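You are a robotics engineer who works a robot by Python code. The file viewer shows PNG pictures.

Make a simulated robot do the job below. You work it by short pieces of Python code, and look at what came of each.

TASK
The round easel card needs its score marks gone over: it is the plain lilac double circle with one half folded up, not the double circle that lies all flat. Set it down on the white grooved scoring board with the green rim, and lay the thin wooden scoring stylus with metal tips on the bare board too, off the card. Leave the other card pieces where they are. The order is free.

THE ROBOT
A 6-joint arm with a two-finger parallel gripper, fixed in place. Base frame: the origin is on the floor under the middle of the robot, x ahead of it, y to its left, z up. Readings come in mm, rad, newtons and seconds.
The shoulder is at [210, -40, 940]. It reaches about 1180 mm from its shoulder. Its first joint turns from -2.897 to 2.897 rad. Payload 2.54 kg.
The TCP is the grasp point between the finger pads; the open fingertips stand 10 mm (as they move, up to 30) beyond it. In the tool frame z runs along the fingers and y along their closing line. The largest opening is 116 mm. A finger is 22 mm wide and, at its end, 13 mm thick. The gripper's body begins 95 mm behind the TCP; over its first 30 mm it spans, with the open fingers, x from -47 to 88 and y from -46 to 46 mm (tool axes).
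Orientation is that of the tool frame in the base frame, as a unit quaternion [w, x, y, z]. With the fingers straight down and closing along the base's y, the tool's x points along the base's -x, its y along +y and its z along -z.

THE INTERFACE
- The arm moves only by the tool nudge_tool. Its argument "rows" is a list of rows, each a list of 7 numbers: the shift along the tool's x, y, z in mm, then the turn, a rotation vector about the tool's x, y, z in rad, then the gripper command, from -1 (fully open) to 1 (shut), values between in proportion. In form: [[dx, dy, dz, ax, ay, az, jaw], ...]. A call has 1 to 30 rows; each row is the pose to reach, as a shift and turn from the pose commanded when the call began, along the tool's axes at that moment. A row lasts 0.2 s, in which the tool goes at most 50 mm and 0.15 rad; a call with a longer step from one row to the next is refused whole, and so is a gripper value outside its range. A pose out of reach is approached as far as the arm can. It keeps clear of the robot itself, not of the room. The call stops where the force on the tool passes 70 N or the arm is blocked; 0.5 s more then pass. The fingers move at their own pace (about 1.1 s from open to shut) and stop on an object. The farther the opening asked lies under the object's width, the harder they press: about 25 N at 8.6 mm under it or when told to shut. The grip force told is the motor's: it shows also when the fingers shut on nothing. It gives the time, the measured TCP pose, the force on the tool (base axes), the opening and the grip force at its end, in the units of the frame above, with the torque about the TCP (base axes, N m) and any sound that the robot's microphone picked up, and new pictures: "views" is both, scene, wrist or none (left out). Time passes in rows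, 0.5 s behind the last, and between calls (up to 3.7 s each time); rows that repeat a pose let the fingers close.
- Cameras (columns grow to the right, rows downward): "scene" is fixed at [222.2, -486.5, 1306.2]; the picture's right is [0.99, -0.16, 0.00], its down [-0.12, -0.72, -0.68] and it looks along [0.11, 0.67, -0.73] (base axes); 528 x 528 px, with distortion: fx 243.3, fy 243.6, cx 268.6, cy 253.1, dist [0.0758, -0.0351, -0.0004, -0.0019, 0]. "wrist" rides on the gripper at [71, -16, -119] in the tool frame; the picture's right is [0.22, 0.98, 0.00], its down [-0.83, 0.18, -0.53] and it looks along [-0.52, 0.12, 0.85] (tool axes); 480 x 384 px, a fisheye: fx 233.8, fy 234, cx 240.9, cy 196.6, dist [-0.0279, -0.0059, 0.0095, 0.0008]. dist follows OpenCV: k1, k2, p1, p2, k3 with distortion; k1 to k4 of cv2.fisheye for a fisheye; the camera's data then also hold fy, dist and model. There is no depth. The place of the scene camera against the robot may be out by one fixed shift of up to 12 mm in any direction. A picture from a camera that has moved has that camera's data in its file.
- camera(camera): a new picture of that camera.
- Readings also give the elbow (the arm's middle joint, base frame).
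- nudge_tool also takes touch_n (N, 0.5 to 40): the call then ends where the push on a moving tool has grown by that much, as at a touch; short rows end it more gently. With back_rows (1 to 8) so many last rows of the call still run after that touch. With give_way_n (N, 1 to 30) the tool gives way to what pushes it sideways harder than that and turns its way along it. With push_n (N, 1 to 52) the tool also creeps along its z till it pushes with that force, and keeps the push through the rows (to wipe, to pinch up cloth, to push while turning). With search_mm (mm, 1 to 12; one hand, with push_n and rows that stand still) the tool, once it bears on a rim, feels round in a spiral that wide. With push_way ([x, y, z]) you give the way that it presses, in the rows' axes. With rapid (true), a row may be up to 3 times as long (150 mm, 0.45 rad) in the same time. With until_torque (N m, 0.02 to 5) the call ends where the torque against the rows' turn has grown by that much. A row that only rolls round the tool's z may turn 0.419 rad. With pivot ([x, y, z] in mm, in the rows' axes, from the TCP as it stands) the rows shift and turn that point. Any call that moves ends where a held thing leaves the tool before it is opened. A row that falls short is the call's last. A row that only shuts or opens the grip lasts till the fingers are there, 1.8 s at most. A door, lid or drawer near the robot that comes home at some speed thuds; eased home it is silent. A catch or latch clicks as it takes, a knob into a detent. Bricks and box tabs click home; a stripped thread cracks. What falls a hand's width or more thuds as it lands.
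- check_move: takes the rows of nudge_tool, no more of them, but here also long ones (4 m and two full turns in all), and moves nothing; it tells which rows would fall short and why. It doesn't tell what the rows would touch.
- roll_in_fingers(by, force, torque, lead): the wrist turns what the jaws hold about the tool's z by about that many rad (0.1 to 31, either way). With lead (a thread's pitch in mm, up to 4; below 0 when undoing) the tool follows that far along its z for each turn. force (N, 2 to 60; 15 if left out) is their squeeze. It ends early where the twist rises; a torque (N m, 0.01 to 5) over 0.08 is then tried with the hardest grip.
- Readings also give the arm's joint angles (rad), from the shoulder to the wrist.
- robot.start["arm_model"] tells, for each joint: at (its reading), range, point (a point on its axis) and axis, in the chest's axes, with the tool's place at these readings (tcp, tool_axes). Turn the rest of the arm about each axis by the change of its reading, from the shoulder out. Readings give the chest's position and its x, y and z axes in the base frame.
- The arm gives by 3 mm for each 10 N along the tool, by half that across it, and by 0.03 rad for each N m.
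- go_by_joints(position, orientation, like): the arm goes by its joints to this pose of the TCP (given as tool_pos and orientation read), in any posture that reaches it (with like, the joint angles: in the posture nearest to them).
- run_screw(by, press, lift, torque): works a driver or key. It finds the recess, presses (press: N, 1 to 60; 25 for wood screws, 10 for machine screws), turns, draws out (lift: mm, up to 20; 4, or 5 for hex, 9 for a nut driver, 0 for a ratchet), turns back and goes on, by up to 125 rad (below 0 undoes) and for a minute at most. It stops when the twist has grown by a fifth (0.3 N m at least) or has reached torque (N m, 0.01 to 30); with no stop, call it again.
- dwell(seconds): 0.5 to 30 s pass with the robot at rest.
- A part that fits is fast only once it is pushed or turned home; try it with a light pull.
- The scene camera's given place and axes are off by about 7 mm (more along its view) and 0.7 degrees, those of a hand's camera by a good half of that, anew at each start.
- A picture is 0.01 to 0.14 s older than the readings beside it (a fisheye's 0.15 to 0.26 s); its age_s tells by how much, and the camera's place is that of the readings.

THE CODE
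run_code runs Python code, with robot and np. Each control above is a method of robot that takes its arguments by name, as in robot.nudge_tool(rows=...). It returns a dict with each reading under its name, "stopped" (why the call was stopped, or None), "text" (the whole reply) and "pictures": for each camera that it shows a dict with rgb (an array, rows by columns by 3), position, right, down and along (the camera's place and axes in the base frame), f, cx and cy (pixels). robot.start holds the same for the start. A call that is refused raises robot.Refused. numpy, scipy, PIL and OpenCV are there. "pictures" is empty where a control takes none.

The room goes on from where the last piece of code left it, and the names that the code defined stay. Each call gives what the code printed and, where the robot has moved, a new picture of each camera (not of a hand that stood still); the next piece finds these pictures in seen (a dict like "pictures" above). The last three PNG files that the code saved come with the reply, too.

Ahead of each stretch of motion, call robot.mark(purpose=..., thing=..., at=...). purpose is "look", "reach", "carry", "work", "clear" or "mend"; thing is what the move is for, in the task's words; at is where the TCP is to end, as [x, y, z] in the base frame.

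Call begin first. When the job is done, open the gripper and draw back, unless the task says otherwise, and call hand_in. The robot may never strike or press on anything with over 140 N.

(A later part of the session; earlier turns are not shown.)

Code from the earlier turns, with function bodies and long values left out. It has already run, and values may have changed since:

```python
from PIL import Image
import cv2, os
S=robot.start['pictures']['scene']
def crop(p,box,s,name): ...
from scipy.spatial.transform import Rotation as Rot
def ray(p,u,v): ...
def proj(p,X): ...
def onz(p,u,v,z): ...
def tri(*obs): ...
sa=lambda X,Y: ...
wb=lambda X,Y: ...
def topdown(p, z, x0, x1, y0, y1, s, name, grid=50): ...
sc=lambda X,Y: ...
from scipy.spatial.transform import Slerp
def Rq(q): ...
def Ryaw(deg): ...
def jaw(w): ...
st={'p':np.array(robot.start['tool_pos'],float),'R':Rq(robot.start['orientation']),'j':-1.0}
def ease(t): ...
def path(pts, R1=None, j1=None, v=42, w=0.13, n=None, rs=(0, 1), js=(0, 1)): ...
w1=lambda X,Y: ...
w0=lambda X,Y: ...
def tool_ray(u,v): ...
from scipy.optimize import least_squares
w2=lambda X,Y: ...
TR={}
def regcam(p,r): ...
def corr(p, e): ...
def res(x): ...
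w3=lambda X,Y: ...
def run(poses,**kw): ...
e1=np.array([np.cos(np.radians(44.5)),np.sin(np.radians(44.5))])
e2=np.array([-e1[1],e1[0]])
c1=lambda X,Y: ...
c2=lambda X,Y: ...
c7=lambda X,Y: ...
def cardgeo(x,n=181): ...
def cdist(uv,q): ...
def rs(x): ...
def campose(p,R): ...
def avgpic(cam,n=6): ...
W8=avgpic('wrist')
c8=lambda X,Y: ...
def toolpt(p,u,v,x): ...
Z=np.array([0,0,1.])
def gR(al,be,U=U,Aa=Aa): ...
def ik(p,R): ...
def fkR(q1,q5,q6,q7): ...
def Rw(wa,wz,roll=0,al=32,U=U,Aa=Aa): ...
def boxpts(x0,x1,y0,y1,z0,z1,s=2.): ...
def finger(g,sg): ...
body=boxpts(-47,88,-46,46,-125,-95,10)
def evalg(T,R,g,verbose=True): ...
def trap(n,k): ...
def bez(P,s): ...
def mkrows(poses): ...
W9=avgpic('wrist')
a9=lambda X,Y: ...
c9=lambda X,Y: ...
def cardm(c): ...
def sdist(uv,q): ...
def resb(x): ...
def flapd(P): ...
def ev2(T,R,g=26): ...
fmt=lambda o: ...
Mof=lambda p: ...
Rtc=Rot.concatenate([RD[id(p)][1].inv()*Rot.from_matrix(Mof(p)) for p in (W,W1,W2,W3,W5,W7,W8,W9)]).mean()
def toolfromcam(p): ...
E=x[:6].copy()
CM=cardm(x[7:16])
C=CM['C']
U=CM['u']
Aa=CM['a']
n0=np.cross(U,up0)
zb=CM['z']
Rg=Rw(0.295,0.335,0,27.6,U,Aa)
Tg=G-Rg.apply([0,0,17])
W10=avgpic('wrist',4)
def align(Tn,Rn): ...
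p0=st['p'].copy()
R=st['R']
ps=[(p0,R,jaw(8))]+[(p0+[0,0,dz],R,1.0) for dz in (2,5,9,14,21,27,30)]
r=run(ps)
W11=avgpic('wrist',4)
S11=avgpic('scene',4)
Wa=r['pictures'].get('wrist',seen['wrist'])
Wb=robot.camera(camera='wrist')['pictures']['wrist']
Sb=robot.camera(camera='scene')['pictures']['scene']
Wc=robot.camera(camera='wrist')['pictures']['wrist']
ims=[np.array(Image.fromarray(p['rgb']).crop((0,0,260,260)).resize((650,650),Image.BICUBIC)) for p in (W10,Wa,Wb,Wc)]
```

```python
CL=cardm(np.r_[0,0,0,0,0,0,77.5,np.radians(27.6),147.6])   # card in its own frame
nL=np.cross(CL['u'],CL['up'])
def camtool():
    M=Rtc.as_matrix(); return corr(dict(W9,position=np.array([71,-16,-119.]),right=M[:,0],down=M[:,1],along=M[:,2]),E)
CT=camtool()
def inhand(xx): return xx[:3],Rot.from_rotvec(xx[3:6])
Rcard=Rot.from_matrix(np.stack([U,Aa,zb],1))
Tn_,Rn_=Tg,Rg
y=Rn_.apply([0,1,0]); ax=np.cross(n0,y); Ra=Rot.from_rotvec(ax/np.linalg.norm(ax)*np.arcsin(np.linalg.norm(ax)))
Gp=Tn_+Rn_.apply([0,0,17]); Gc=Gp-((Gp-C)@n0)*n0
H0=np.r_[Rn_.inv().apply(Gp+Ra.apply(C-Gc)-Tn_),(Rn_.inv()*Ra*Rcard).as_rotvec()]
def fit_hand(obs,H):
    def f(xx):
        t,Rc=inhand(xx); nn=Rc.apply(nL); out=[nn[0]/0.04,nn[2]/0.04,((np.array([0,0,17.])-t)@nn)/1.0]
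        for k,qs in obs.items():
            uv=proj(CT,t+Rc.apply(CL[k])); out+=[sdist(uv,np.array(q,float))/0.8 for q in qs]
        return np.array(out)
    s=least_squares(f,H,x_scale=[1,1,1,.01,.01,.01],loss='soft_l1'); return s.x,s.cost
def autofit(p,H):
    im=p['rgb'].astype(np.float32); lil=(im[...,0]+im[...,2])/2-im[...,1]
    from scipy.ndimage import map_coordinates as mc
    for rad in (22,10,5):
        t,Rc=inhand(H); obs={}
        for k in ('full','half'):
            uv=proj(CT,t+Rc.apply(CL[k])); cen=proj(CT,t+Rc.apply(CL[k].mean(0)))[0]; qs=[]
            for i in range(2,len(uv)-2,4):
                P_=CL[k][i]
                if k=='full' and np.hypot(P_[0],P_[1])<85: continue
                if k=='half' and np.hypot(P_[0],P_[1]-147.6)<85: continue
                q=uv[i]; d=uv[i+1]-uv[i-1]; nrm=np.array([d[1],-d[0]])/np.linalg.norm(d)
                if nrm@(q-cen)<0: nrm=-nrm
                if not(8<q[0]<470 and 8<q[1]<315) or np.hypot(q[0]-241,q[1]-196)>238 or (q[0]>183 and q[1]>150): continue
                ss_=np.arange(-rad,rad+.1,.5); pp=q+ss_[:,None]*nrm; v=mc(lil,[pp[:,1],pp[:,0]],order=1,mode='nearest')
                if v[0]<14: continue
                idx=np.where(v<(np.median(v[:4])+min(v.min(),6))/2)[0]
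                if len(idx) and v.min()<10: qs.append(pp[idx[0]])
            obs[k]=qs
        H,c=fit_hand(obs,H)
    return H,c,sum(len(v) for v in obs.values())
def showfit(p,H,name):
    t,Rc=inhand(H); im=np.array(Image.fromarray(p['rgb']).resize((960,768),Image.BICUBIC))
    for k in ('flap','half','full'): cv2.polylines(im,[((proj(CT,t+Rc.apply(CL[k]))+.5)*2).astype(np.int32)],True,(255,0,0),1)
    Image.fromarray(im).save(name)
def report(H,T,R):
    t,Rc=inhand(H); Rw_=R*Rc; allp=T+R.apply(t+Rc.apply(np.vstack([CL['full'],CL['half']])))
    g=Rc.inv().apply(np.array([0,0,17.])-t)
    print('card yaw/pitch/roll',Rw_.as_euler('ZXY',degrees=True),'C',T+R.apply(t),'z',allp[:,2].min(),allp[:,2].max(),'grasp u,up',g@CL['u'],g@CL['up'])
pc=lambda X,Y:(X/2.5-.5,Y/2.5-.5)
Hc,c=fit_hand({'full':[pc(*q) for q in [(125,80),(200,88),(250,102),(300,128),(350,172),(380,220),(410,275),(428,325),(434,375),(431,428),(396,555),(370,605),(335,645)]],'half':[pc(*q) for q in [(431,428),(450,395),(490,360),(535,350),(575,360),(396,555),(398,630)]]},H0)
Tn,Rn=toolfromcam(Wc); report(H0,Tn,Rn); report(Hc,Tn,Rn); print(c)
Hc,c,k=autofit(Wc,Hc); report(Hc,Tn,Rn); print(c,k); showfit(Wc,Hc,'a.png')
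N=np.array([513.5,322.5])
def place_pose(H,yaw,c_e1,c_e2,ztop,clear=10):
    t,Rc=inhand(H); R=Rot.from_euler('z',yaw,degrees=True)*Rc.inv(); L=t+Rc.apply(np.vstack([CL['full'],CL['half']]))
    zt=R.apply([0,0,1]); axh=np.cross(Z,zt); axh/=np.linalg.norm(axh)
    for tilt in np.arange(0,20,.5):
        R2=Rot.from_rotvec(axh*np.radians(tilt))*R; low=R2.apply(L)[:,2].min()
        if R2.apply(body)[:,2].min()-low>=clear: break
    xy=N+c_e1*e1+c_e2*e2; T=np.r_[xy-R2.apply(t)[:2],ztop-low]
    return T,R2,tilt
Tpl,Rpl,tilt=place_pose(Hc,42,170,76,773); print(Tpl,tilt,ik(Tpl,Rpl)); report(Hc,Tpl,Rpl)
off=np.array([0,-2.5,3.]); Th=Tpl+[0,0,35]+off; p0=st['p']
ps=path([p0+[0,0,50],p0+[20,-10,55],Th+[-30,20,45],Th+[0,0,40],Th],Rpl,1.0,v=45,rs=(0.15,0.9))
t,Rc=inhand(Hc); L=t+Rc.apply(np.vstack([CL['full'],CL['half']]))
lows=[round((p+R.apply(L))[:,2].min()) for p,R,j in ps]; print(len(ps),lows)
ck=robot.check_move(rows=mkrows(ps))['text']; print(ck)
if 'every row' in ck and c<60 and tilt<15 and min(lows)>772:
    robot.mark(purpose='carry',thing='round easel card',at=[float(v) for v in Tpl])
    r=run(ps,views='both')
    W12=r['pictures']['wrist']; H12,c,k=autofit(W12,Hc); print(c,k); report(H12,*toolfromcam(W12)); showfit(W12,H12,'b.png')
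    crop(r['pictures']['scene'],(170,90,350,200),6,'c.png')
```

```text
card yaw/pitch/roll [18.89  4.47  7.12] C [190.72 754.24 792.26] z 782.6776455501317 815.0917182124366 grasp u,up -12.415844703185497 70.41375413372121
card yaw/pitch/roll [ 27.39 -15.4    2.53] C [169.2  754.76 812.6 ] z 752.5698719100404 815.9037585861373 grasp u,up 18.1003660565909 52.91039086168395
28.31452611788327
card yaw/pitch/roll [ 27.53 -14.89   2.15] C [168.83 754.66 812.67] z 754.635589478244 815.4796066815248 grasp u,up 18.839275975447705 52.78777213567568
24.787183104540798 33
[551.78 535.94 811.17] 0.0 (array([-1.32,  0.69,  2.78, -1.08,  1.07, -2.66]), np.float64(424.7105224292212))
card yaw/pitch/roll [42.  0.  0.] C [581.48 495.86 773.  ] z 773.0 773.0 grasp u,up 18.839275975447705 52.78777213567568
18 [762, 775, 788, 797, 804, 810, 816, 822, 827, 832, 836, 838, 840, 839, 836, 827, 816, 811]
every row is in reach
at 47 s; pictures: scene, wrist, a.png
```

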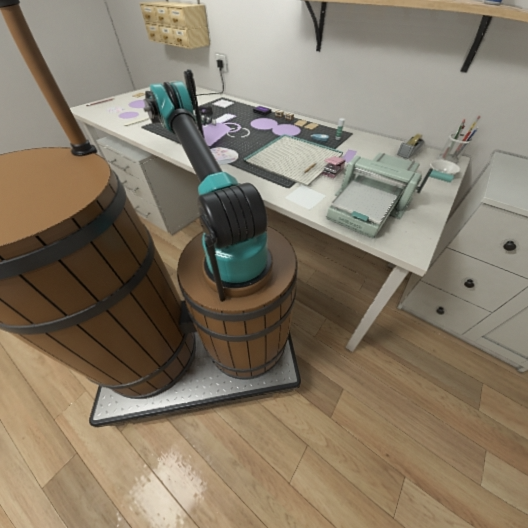

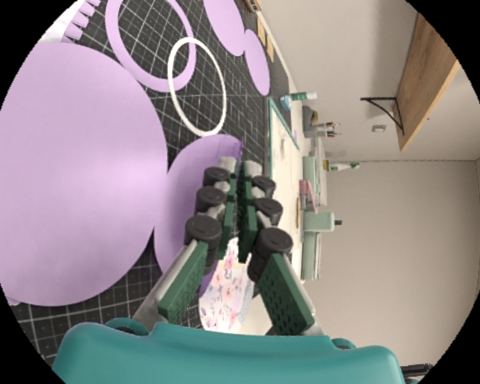

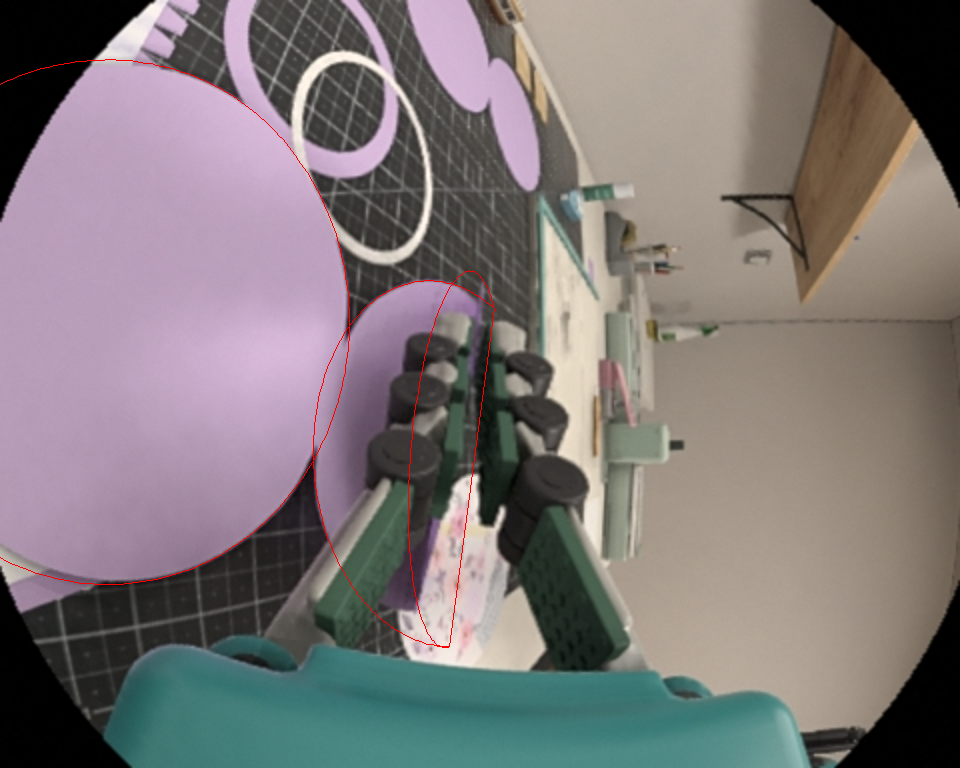

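```python
Wd=seen['wrist']
def model(xx):
    # flap frame: origin at fold centre, x=u, y=up the flap, z=normal; xx[6]=fold angle, xx[7]=bend at neck
    t=xx[:3];Rf=Rot.from_rotvec(xx[3:6]); Rb=Rot.from_euler('x',-xx[6]); Rn=Rot.from_euler('x',-xx[7]); nk=np.array([0,73.8,0])
    return dict(flap=t+Rf.apply(CL['half']),half=t+(Rf*Rb).apply(CL['half']),full=t+(Rf*Rb).apply(nk+Rn.apply(CL['full']-nk)))
def fit2(obs,x0,sa,sn):
    def f(xx):
        m=model(xx); nn=Rot.from_rotvec(xx[3:6]).apply([0,0,1]); out=[nn[0]/0.03,nn[2]/0.03,((np.array([0,0,17.])-xx[:3])@nn)/1.0,(xx[6]-np.radians(27.6))/sa,xx[7]/sn]
        for k,qs in obs.items():
            if k=='L': out+=list((proj(CT,m['flap'][-1])[0]-qs)/1.0); continue
            uv=proj(CT,m[k]); out+=[sdist(uv,np.array(q,float))/0.8 for q in qs]
        return np.array(out)
    s=least_squares(f,x0,x_scale=[1,1,1,.01,.01,.01,.01,.01]); return s.x,s.cost
def rep2(xx,T,R):
    m=model(xx); Rf=Rot.from_rotvec(xx[3:6]); g=Rf.inv().apply(np.array([0,0,17.])-xx[:3]); Rb=R*Rf*Rot.from_euler('x',-xx[6])
    P=T+R.apply(m['full']); print(' fold,neck',np.degrees(xx[6:8]),'base ypr',Rb.as_euler('ZXY',degrees=True),'C',T+R.apply(xx[:3]),'low',P[np.argmin(P[:,2])],'grasp',g,'n',Rf.apply([0,0,1]))
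X0=np.r_[H0[:3],(Rot.from_rotvec(H0[3:])*Rot.from_euler('x',27.6,degrees=True)).as_rotvec(),np.radians(27.6),0]
oa={'full':[pc(*q) for q in [(180,20),(250,28),(320,62),(380,120),(430,200),(458,290),(465,350),(458,385),(420,478),(380,522),(310,553),(240,558),(150,540),(70,490),(10,420)]],'half':[pc(*q) for q in [(458,385),(420,478),(480,363),(515,354),(550,365),(580,390),(413,540),(420,600),(433,645)]],'L':np.array([211.5,304.5]),'flap':[(241,139)]}
oc={'full':[pc(*q) for q in [(125,80),(200,88),(250,102),(300,128),(350,172),(380,220),(410,275),(428,325),(434,375),(431,428),(396,555),(370,605),(335,645)]]+[(100,282),(60,290),(25,284)],'half':[pc(*q) for q in [(431,428),(450,395),(490,360),(535,350),(575,360),(396,555),(398,630)]]+[(192,299.5)],'L':np.array([208.5,303.5]),'flap':[(241,141)]}
od={'full':[(40,43),(75,44),(110,58),(140,85),(160,125),(168,170),(154,228),(140,255),(110,285),(75,302),(45,305),(15,300)],'half':[(167,176),(154,228),(180,152),(200,139),(222,135),(238,140),(154,245),(160,272)],'L':np.array([209,294.])}
Tn,Rn=toolfromcam(Wc); ims=[]; FX={}
for nm,p,o in (('a',Wa,oa),('c',Wc,oc),('d',Wd,od)):
    for sa,sn in ((.001,.001),(1,.001),(.001,1),(1,1)):
        xx,c=fit2(o,X0,sa,sn); print(nm,sa,sn,round(c,1),end=''); rep2(xx,Tn,Rn); FX[nm,sa,sn]=xx
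    im=np.array(Image.fromarray(p['rgb']).crop((0,0,280,330)).resize((560,660),Image.BICUBIC))
    for key,col in (((.001,.001),(0,0,255)),((1,.001),(255,0,0))):
        for k,v in model(FX[(nm,*key)]).items(): cv2.polylines(im,[((proj(CT,v)+.5)*2).astype(np.int32)],True,col,1)
    ims.append(im)
Image.fromarray(np.hstack(ims)).save('a.png')
```

```text
a 0.001 0.001 124.6 fold,neck [27.67  0.02] base ypr [15.73 -8.93  6.56] C [180.8  750.5  799.22] low [167.97 962.06 761.4 ] grasp [-5.62 66.77 10.43] n [ 0.19  0.97 -0.13]
a 1 0.001 17.4 fold,neck [36.84  0.  ] base ypr [16.45 -7.73  6.57] C [183.43 749.52 795.13] low [173.39 959.33 761.63] grasp [-7.46 70.92  0.84] n [ 0.02  1.   -0.06]
a 0.001 1 110.7 fold,neck [27.67  4.41] base ypr [15.34 -5.68  6.76] C [179.93 750.98 796.91] low [165.31 963.33 760.43] grasp [-5.35 67.5   9.04] n [ 0.14  0.99 -0.1 ]
a 1 1 17.0 fold,neck [36.59  0.85] base ypr [16.36 -7.14  6.62] C [183.2  749.66 794.81] low [171.36 960.3  761.44] grasp [-7.38 70.91  0.79] n [ 0.02  1.   -0.05]
c 0.001 0.001 177.4 fold,neck [27.67  0.02] base ypr [ 32.14 -10.06  -4.21] C [182.81 748.82 795.58] low [ 42.8  914.99 755.08] grasp [18.47 67.57 14.35] n [ 0.17  0.96 -0.2 ]
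c 1 0.001 18.0 fold,neck [40.52  0.  ] base ypr [32.19 -8.41 -3.12] C [184.74 747.71 791.44] low [ 46.32 918.01 757.77] grasp [16.79 73.14 -0.26] n [-0.01  1.   -0.03]
c 0.001 1 149.4 fold,neck [27.66  7.76] base ypr [32.18 -5.67 -3.77] C [181.15 750.78 793.73] low [ 48.86 924.81 750.66] grasp [18.36 66.92 11.88] n [ 0.12  0.98 -0.15]
c 1 1 18.1 fold,neck [39.93  0.78] base ypr [32.18 -7.8  -2.9 ] C [184.69 747.85 790.96] low [ 47.62 919.89 757.73] grasp [16.55 73.33  0.22] n [-0.01  1.   -0.03]
d 0.001 0.001 183.1 fold,neck [27.67  0.02] base ypr [ 39.78 -10.92 -12.28] C [184.16 751.99 794.65] low [ 17.13 865.96 744.8 ] grasp [29.37 61.74 13.86] n [ 0.1   0.96 -0.26]
d 1 0.001 28.5 fold,neck [41.81 -0.  ] base ypr [39.33 -9.57 -9.48] C [186.21 751.39 791.1 ] low [ 18.98 871.61 748.53] grasp [26.16 67.9  -0.03] n [-0.03  1.   -0.03]
d 0.001 1 148.2 fold,neck [27.65 11.48] base ypr [39.92 -4.8  -9.84] C [181.74 754.85 792.23] low [ 21.56 890.62 740.34] grasp [27.19 61.37 11.72] n [ 0.06  0.99 -0.16]
d 1 1 27.5 fold,neck [42.64 -2.68] base ypr [ 39.2  -10.85  -9.67] C [186.94 750.7  791.25] low [ 18.89 864.53 749.91] grasp [26.24 68.59 -0.16] n [-0.03  1.   -0.03]
at 47 s; pictures: a.png
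```

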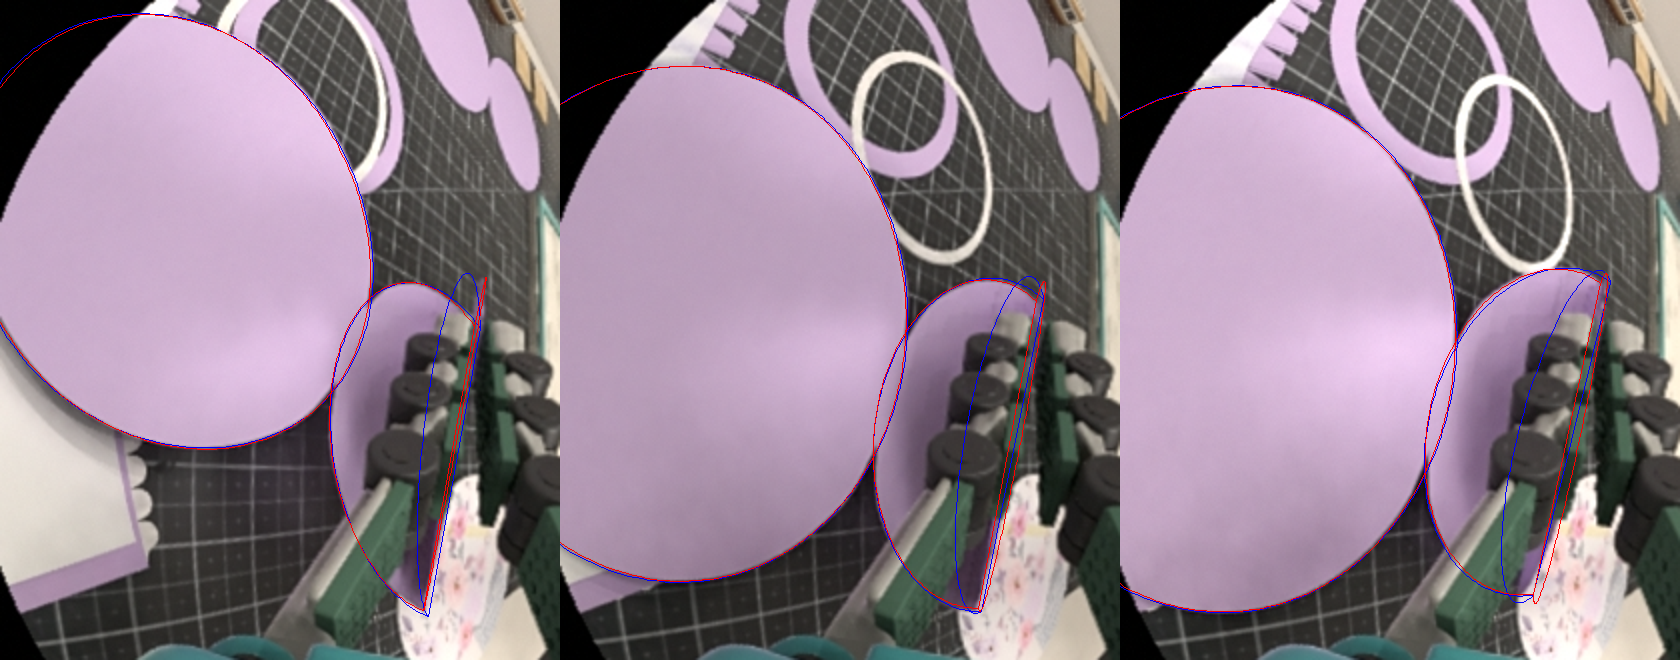

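```python
p0=st['p'].copy(); R=st['R']; Th=np.array([415,672,1078.])
n=20; ss=trap(n,5)
P=bez([p0,p0+[3,-2,190],p0+[8,-5,262],[200,785,1085],[300,730,1078],Th],ss)
ps=[(p,R,1.0) for p in P]
st_=np.linalg.norm(np.diff(np.vstack([p0,P]),axis=0),axis=1); print(st_.max())
for p in P: print(p,round(ik(p,R)[1]),round(ik(p,R)[0][4],2),end=' | ')
assert st_.max()<50 and max(ik(p,R)[1] for p in P)<828
robot.mark(purpose='carry',thing='round easel card',at=[545,545,815])
r=run(ps)
```

```text
30.984262631195662
[147.01 807.76 846.31] 806 1.92 | [147.23 807.62 858.7 ] 806 1.92 | [147.59 807.39 877.28] 806 1.92 | [148.22 807.01 902.06] 807 1.92 | [149.4  806.36 933.02] 808 1.92 | [151.36 805.36 963.92] 810 1.92 | [154.78 803.69 994.66] 812 1.92 | [ 161.13  800.65 1024.81] 813 1.91 | [ 173.61  794.68 1052.36] 810 1.9 | [ 195.34  784.1  1071.22] 799 1.88 | [ 222.08  770.81 1079.09] 782 1.86 | [ 249.64  756.86 1081.28] 763 1.83 | [ 277.22  742.75 1081.24] 744 1.8 | [ 304.76  728.57 1080.43] 726 1.78 | [ 332.28  714.36 1079.47] 708 1.75 | [ 359.81  700.16 1078.67] 691 1.71 | [ 381.86  688.85 1078.24] 678 1.69 | [ 398.42  680.4  1078.06] 669 1.67 | [ 409.47  674.79 1078.01] 663 1.65 | [ 415.  672. 1078.] 661 1.65 | time: 51.3
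tool_pos: [414.4, 672.2, 1076.7]
orientation: [0.315, 0.706, 0.41, 0.483]
ft_force: [-0.9, -0.4, 0.7]
torque: [0.02, -0.03, 0.0]
finger_gap: 1.8
gripper_force: 21.5
joint angles: [-1.607, 0.609, 0.0, 1.948, -1.229, 1.653, -2.642]
elbow: [202.6, 215.0, 1304.3]
joints allow a turn about the tool's z of: [5.585, -0.349]
chest position: [209.3, 1.8, 939.2]
chest axes: [[1.0, 0.0, -0.0005], [0.0, 1.0, -0.0018], [0.0005, 0.0018, 1.0]]
at 51 s; pictures: scene, wrist
```

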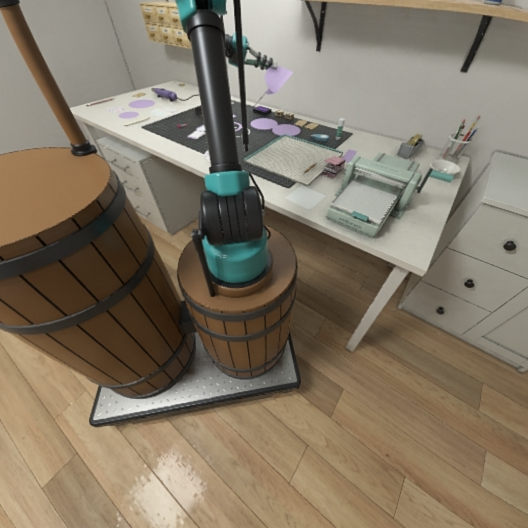

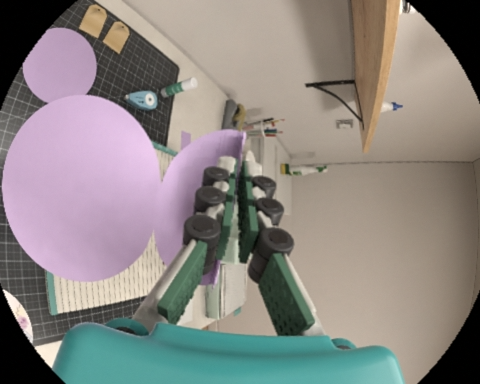

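```python
We=seen['wrist']; Se=seen['scene']
crop(We,(0,80,280,320),4,'a.png'); crop(Se,(170,30,330,170),7,'b.png')
```

```text
at 51 s; pictures: a.png, b.png
```

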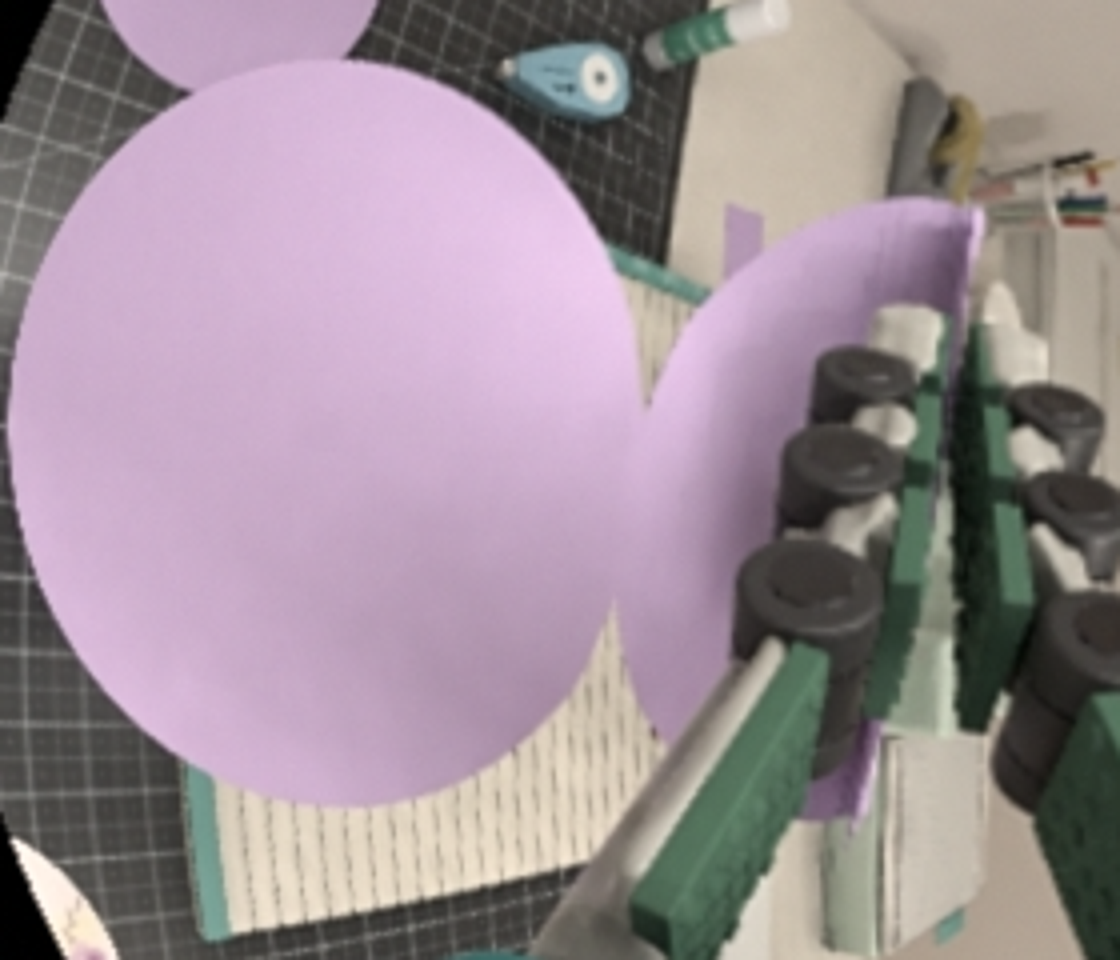

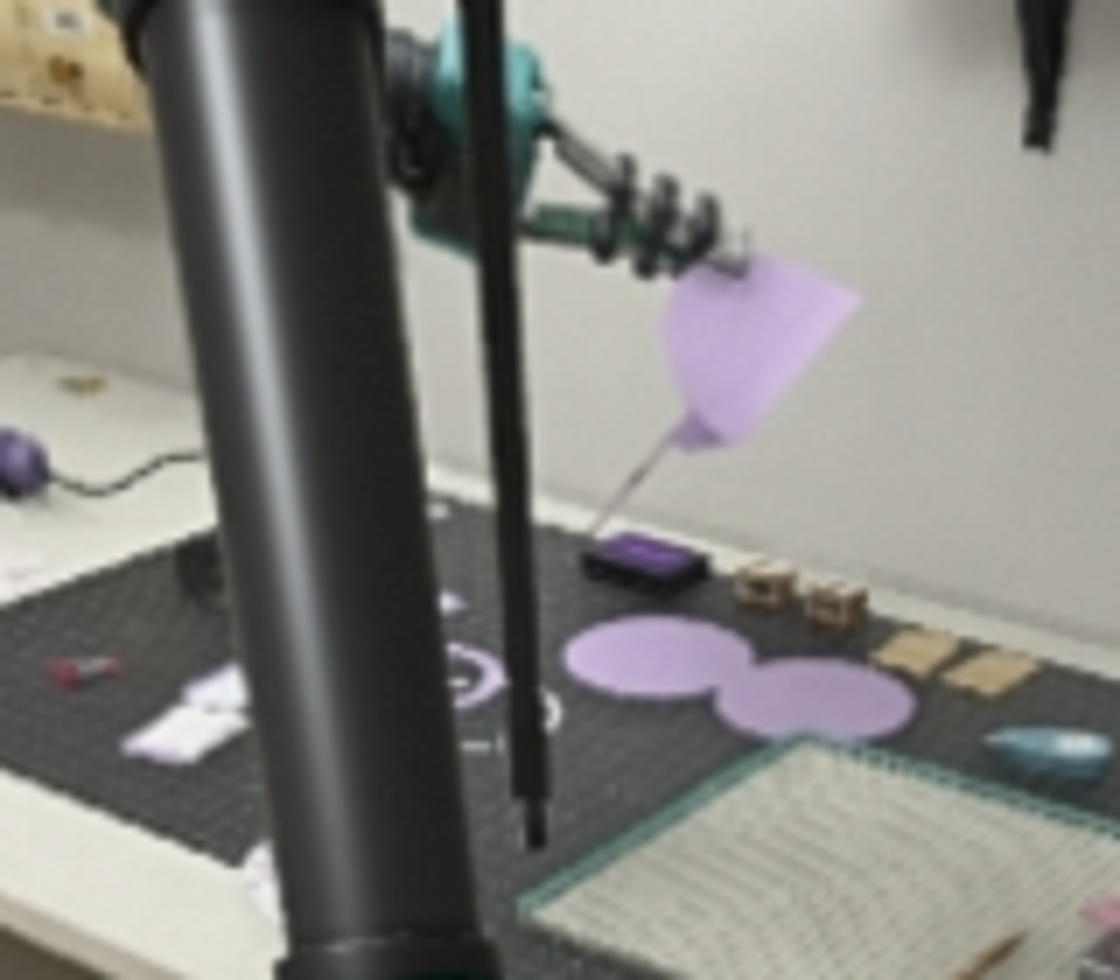

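```python
pe=lambda X,Y:(X/4-.5,80+Y/4-.5)
oe={'full':[pe(*q) for q in [(200,89),(270,63),(345,60),(440,84),(530,148),(600,235),(632,325),(646,408),(614,600),(575,680),(520,745),(440,792),(350,807),(260,796),(190,763),(100,680),(40,580),(12,470),(14,360),(50,245),(120,147)]],
'half':[pe(*q) for q in [(646,408),(670,350),(705,300),(765,246),(840,210),(910,197),(950,203),(614,600),(630,680),(665,745),(820,820)]],'L':np.array(pe(853,826)),'flap':[pe(980,215)]}
Te,Re=toolfromcam(We); print(Te)
im=np.array(Image.fromarray(We['rgb']).crop((0,80,280,320)).resize((1120,960),Image.BICUBIC))
x1=FX['d',1,.001].copy(); x1[6]=1.1
for sa,sn,col in ((1,.001,(0,0,255)),(1,1,(255,0,0))):
    xx,c=fit2(oe,x1,sa,sn); print(round(c,1),end=''); rep2(xx,Te,Re); FX['e',sa,sn]=xx
    for k,v in model(xx).items(): cv2.polylines(im,[((proj(CT,v)-[0,80]+.5)*4).astype(np.int32)],True,col,1)
Image.fromarray(im).save('a.png')
# scene camera: refine from known points
known=[((513.1,322.1,771),sa_) for sa_ in [(307.5,184.3)]]+[((414.4,260.9,761.7),(286.5,197.5)),((479.6,176,765),(309.0,208.7)),((525.2,288,765),(312.1,190.8))]
mC=CM; known+=[(mC['flap'][-1],(207.0,145.3)),(mC['flap'][0],(236.3,139.3)),((16.2,841.7,762),(186.3,136.2))]
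def fs(e): return np.r_[e[:3]/7,e[3:]/0.012,np.concatenate([(proj(corr(S,e),X)[0]-uv)/0.6 for X,uv in known])]
s=least_squares(fs,np.zeros(6)); ES=s.x; print(ES[:3],np.degrees(ES[3:]),s.cost)
im=np.array(Image.fromarray(Se['rgb']).crop((230,40,310,120)).resize((960,960),Image.BICUBIC))
for key,col in ((('e',1,.001),(0,0,255)),(('e',1,1),(255,0,0))):
    for k,v in model(FX[key]).items(): cv2.polylines(im,[((proj(corr(S,ES),Te+Re.apply(v))-[230,40]+.5)*12).astype(np.int32)],True,col,1)
Image.fromarray(im).save('b.png')
```

```text
[ 413.13  670.87 1075.92]
123.9 fold,neck [59.72  0.02] base ypr [ 41.47 -36.78 -15.63] C [ 460.56  612.24 1039.12] low [327.41 724.46 901.37] grasp [31.28 65.75  0.48] n [ 0.07  0.99 -0.13]
15.3 fold,neck [50.3  23.33] base ypr [ 46.19 -21.48 -14.54] C [ 461.31  613.51 1031.82] low [331.17 725.75 896.98] grasp [32.67 68.15 -0.57] n [ 0.01  1.   -0.04]
[ 1.67  4.81 -5.75] [-0.75  0.04 -0.62] 4.347603111305737
at 51 s; pictures: a.png, b.png
```

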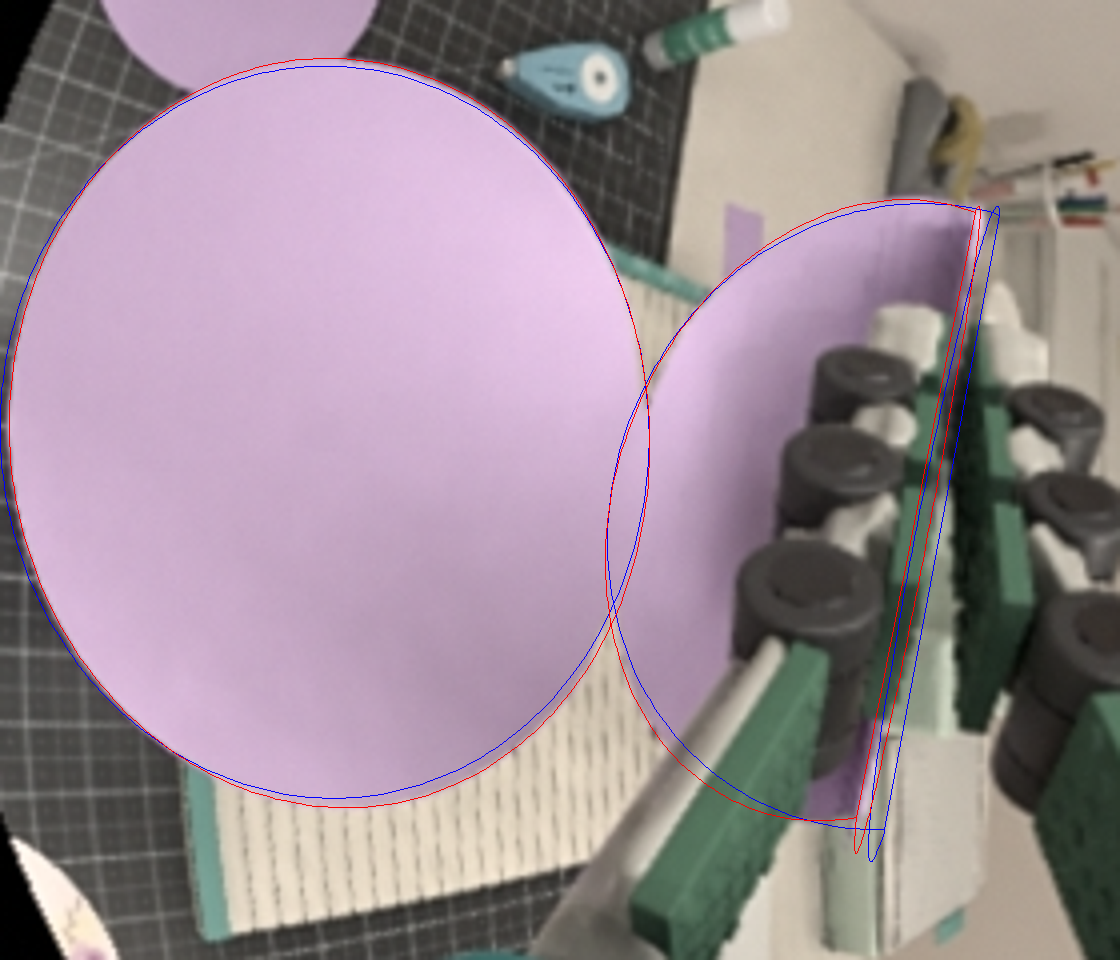

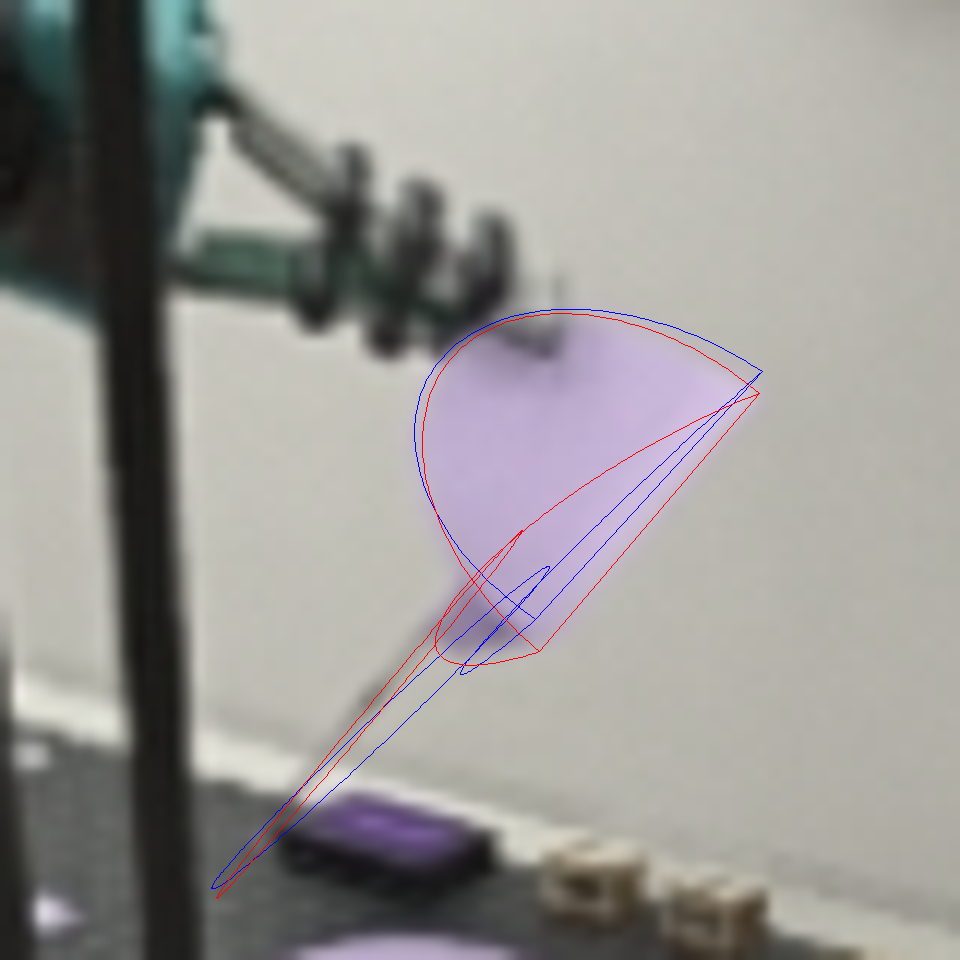

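```python
from scipy.interpolate import CubicSpline
xx=FX['e',1,1]; tf=xx[:3]; Rf=Rot.from_rotvec(xx[3:6])
Rfw=Rot.from_euler('ZX',[35.5,29.5],degrees=True); Rpl=Rfw*Rf.inv()
ZB=773.5; off=np.array([1.5,0,2.5])
Cn=st['p']-off+st['R'].apply(tf); c1n,c2n=(Cn[:2]-N)@e1,(Cn[:2]-N)@e2; print(c1n,c2n,Cn[2]-ZB)
ah=np.array([np.cos(np.radians(125.5)),np.sin(np.radians(125.5))]); Cf=N+178*e1+78*e2
K=[Cn]+[np.r_[Cf+d*ah,ZB+h] for d,h in [(105,222),(72,178),(53,135),(30,100),(11,60),(3,30),(0,1)]]
K=np.array(K); sK=np.r_[0,np.cumsum(np.linalg.norm(np.diff(K,axis=0),axis=1))]; cs=CubicSpline(sK/sK[-1],K)
n=18; v=np.minimum(np.minimum(np.arange(1,n+1)/4,np.arange(n,0,-1)/8),1); ss=np.cumsum(v)/v.sum()
sl=Slerp([0,1],Rot.concatenate([st['R'],Rpl])); ps=[]
hang=model(xx)
for s_ in ss:
    R=sl(ease(min(1,s_/0.55))); T=cs(s_)-R.apply(tf); ps.append((T+off,R,1.0))
    Pf=T+R.apply(hang['full']); lo=Pf[np.argmin(Pf[:,2])]; q,D=ik(T,R)
    print(T,'far e2 %.0f h %.0f'%((lo[:2]-N)@e2,lo[2]-ZB),q,round(D))
Tpl=ps[-1][0]-off
print('lower finger',(Tpl+Rpl.apply(finger(16,-1)))[:,2].min()-ZB,'body',(Tpl+Rpl.apply(body))[:,2].min()-ZB,np.degrees((st['R'].inv()*Rpl).magnitude()))
```

```text
167.87658720986025 244.6881315384922 257.8847637395081
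[ 420.96  671.75 1074.02] far e2 411 h 122 [-1.6   0.61  1.95 -1.22  1.64 -2.65] 659
[ 435.    670.35 1070.24] far e2 401 h 118 [-1.58  0.62  1.96 -1.22  1.63 -2.66] 659
[ 453.97  666.38 1062.59] far e2 386 h 111 [-1.55  0.62  1.96 -1.2   1.63 -2.68] 660
[ 475.68  658.5  1048.91] far e2 367 h 99 [-1.51  0.64  1.97 -1.18  1.65 -2.69] 663
[ 493.69  648.96 1031.61] far e2 351 h 83 [-1.48  0.67  1.98 -1.14  1.69 -2.71] 667
[ 508.3   639.3  1011.19] far e2 336 h 64 [-1.45  0.7   1.99 -1.11  1.73 -2.73] 671
[519.72 631.26 988.35] far e2 323 h 42 [-1.43  0.73  2.02 -1.09  1.76 -2.74] 674
[528.44 624.81 964.5 ] far e2 313 h 18 [-1.41  0.76  2.05 -1.07  1.78 -2.75] 673
[535.79 615.99 942.17] far e2 302 h -4 [-1.4   0.78  2.1  -1.07  1.78 -2.76] 663
[543.98 604.48 921.44] far e2 288 h -25 [-1.39  0.78  2.16 -1.07  1.77 -2.77] 650
[551.41 594.02 899.88] far e2 275 h -46 [-1.37  0.79  2.21 -1.07  1.76 -2.77] 638
[556.53 586.85 879.78] far e2 266 h -66 [-1.37  0.81  2.26 -1.07  1.75 -2.78] 630
[559.93 582.09 861.9 ] far e2 260 h -84 [-1.36  0.83  2.3  -1.07  1.75 -2.78] 625
[562.04 579.13 846.67] far e2 257 h -99 [-1.36  0.85  2.33 -1.07  1.74 -2.78] 622
[563.21 577.5  834.31] far e2 255 h -112 [-1.35  0.87  2.35 -1.07  1.74 -2.78] 620
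[563.76 576.72 824.96] far e2 254 h -121 [-1.35  0.88  2.37 -1.07  1.74 -2.78] 619
[563.96 576.43 818.7 ] far e2 254 h -127 [-1.35  0.89  2.38 -1.07  1.74 -2.78] 619
[564.02 576.36 815.56] far e2 253 h -131 [-1.35  0.9   2.38 -1.07  1.74 -2.78] 619
lower finger 8.454594846884675 body 36.632664330036164 20.875188392618245
at 51 s; pictures: none, as the robot has not moved
```

```python
robot.mark(purpose='carry',thing='round easel card',at=[float(v) for v in Tpl])
r=run(ps+[(ps[-1][0],Rpl,1.0),(ps[-1][0],Rpl,jaw(16))])
```

```text
time: 56.2
tool_pos: [568.1, 575.3, 816.6]
orientation: [0.392, 0.773, 0.367, 0.338]
ft_force: [0.5, -0.2, 0.0]
mean force: [-0.4, 0.87, -0.13]
torque: [-0.03, -0.02, -0.03]
finger_gap: 16.0
gripper_force: 0.1
joint angles: [-1.351, 0.894, 0.0, 2.382, -1.08, 1.742, -2.779]
elbow: [282.5, 300.1, 1218.6]
joints allow a turn about the tool's z of: [5.76, -0.175]
chest position: [209.5, 1.9, 939.2]
chest axes: [[1.0, 0.0, -0.0006], [0.0, 1.0, -0.0019], [0.0006, 0.0019, 1.0]]
at 56 s; pictures: scene, wrist
```

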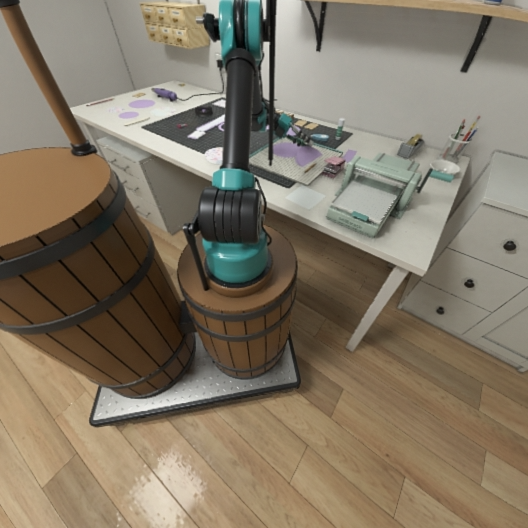

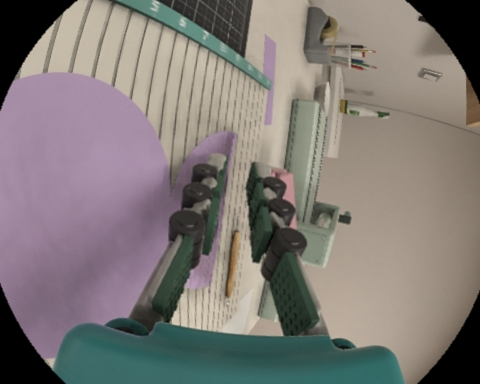

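```python
Wf=seen['wrist']; Sf=seen['scene']; Tf,Rfh=toolfromcam(Wf); print(Tf)
crop(Wf,(140,110,310,320),5.5,'a.png'); crop(Sf,(180,100,350,200),6.5,'b.png')
_=topdown(corr(Wf,E),773,350,780,320,820,2,'c.png',50)
```

```text
[565.75 575.65 815.65]
at 56 s; pictures: a.png, b.png, c.png
```

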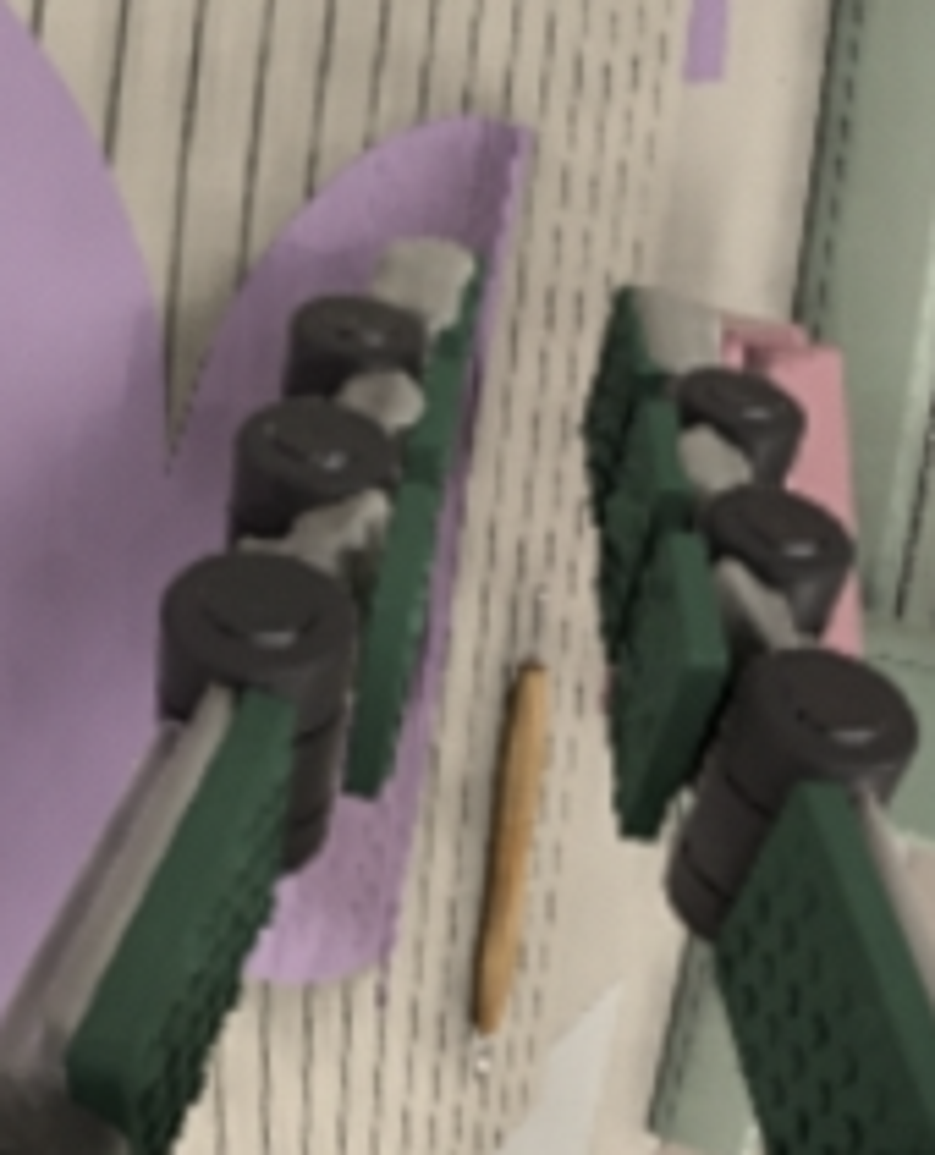

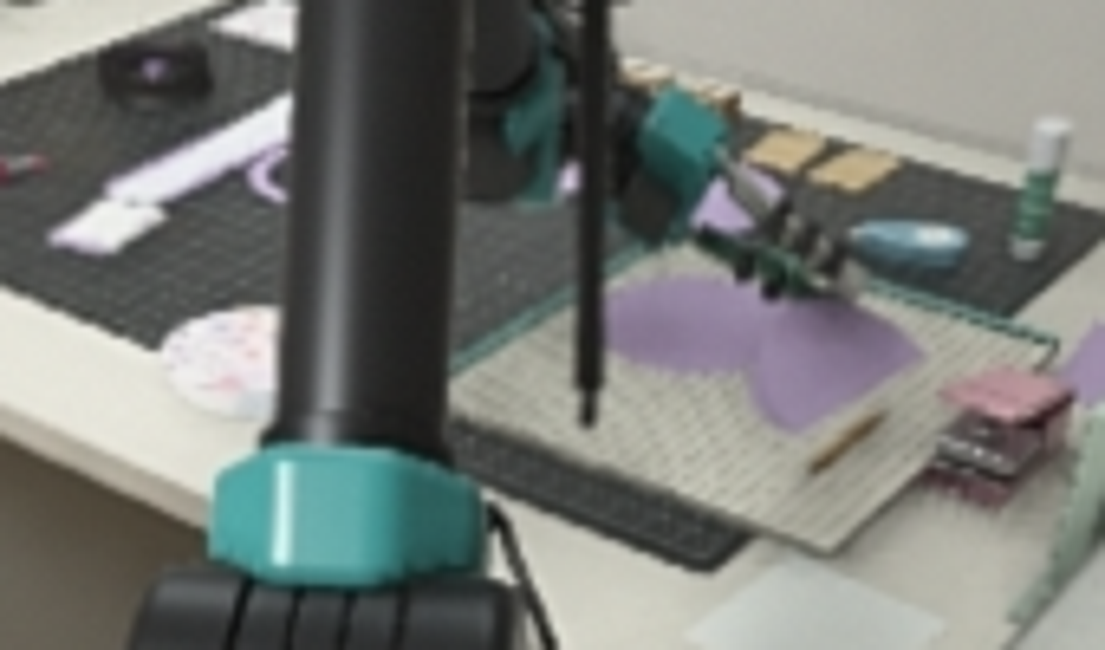

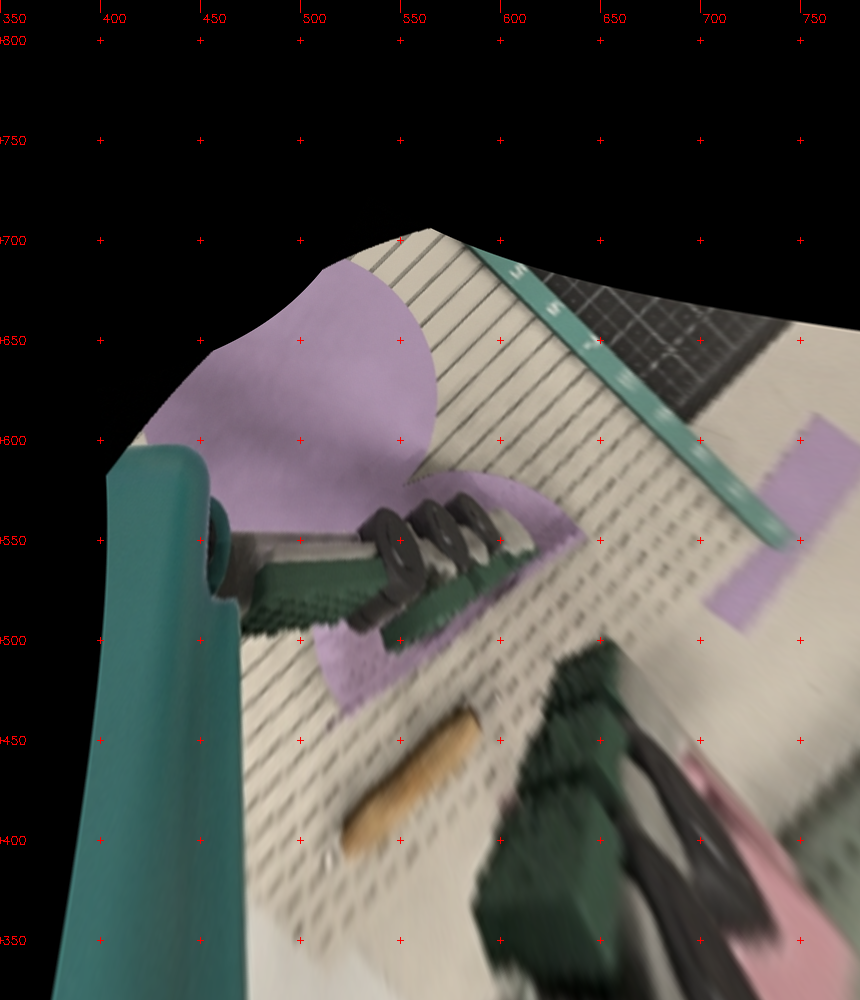

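```python
ims=[topdown(corr(p,E),762,-20,420,700,1120,1.3,'t.png',50) for p in (W8,Wa,Wc,Wd)]
Image.fromarray(np.vstack([np.hstack(ims[:2]),np.hstack(ims[2:])])).save('a.png')
ims=[topdown(corr(p,ES),762,-20,420,700,1120,1.3,'t.png',50) for p in (S,Sb,Se,Sf)]
Image.fromarray(np.vstack([np.hstack(ims[:2]),np.hstack(ims[2:])])).save('b.png'); os.remove('t.png')
```

```text
at 56 s; pictures: a.png, b.png
```

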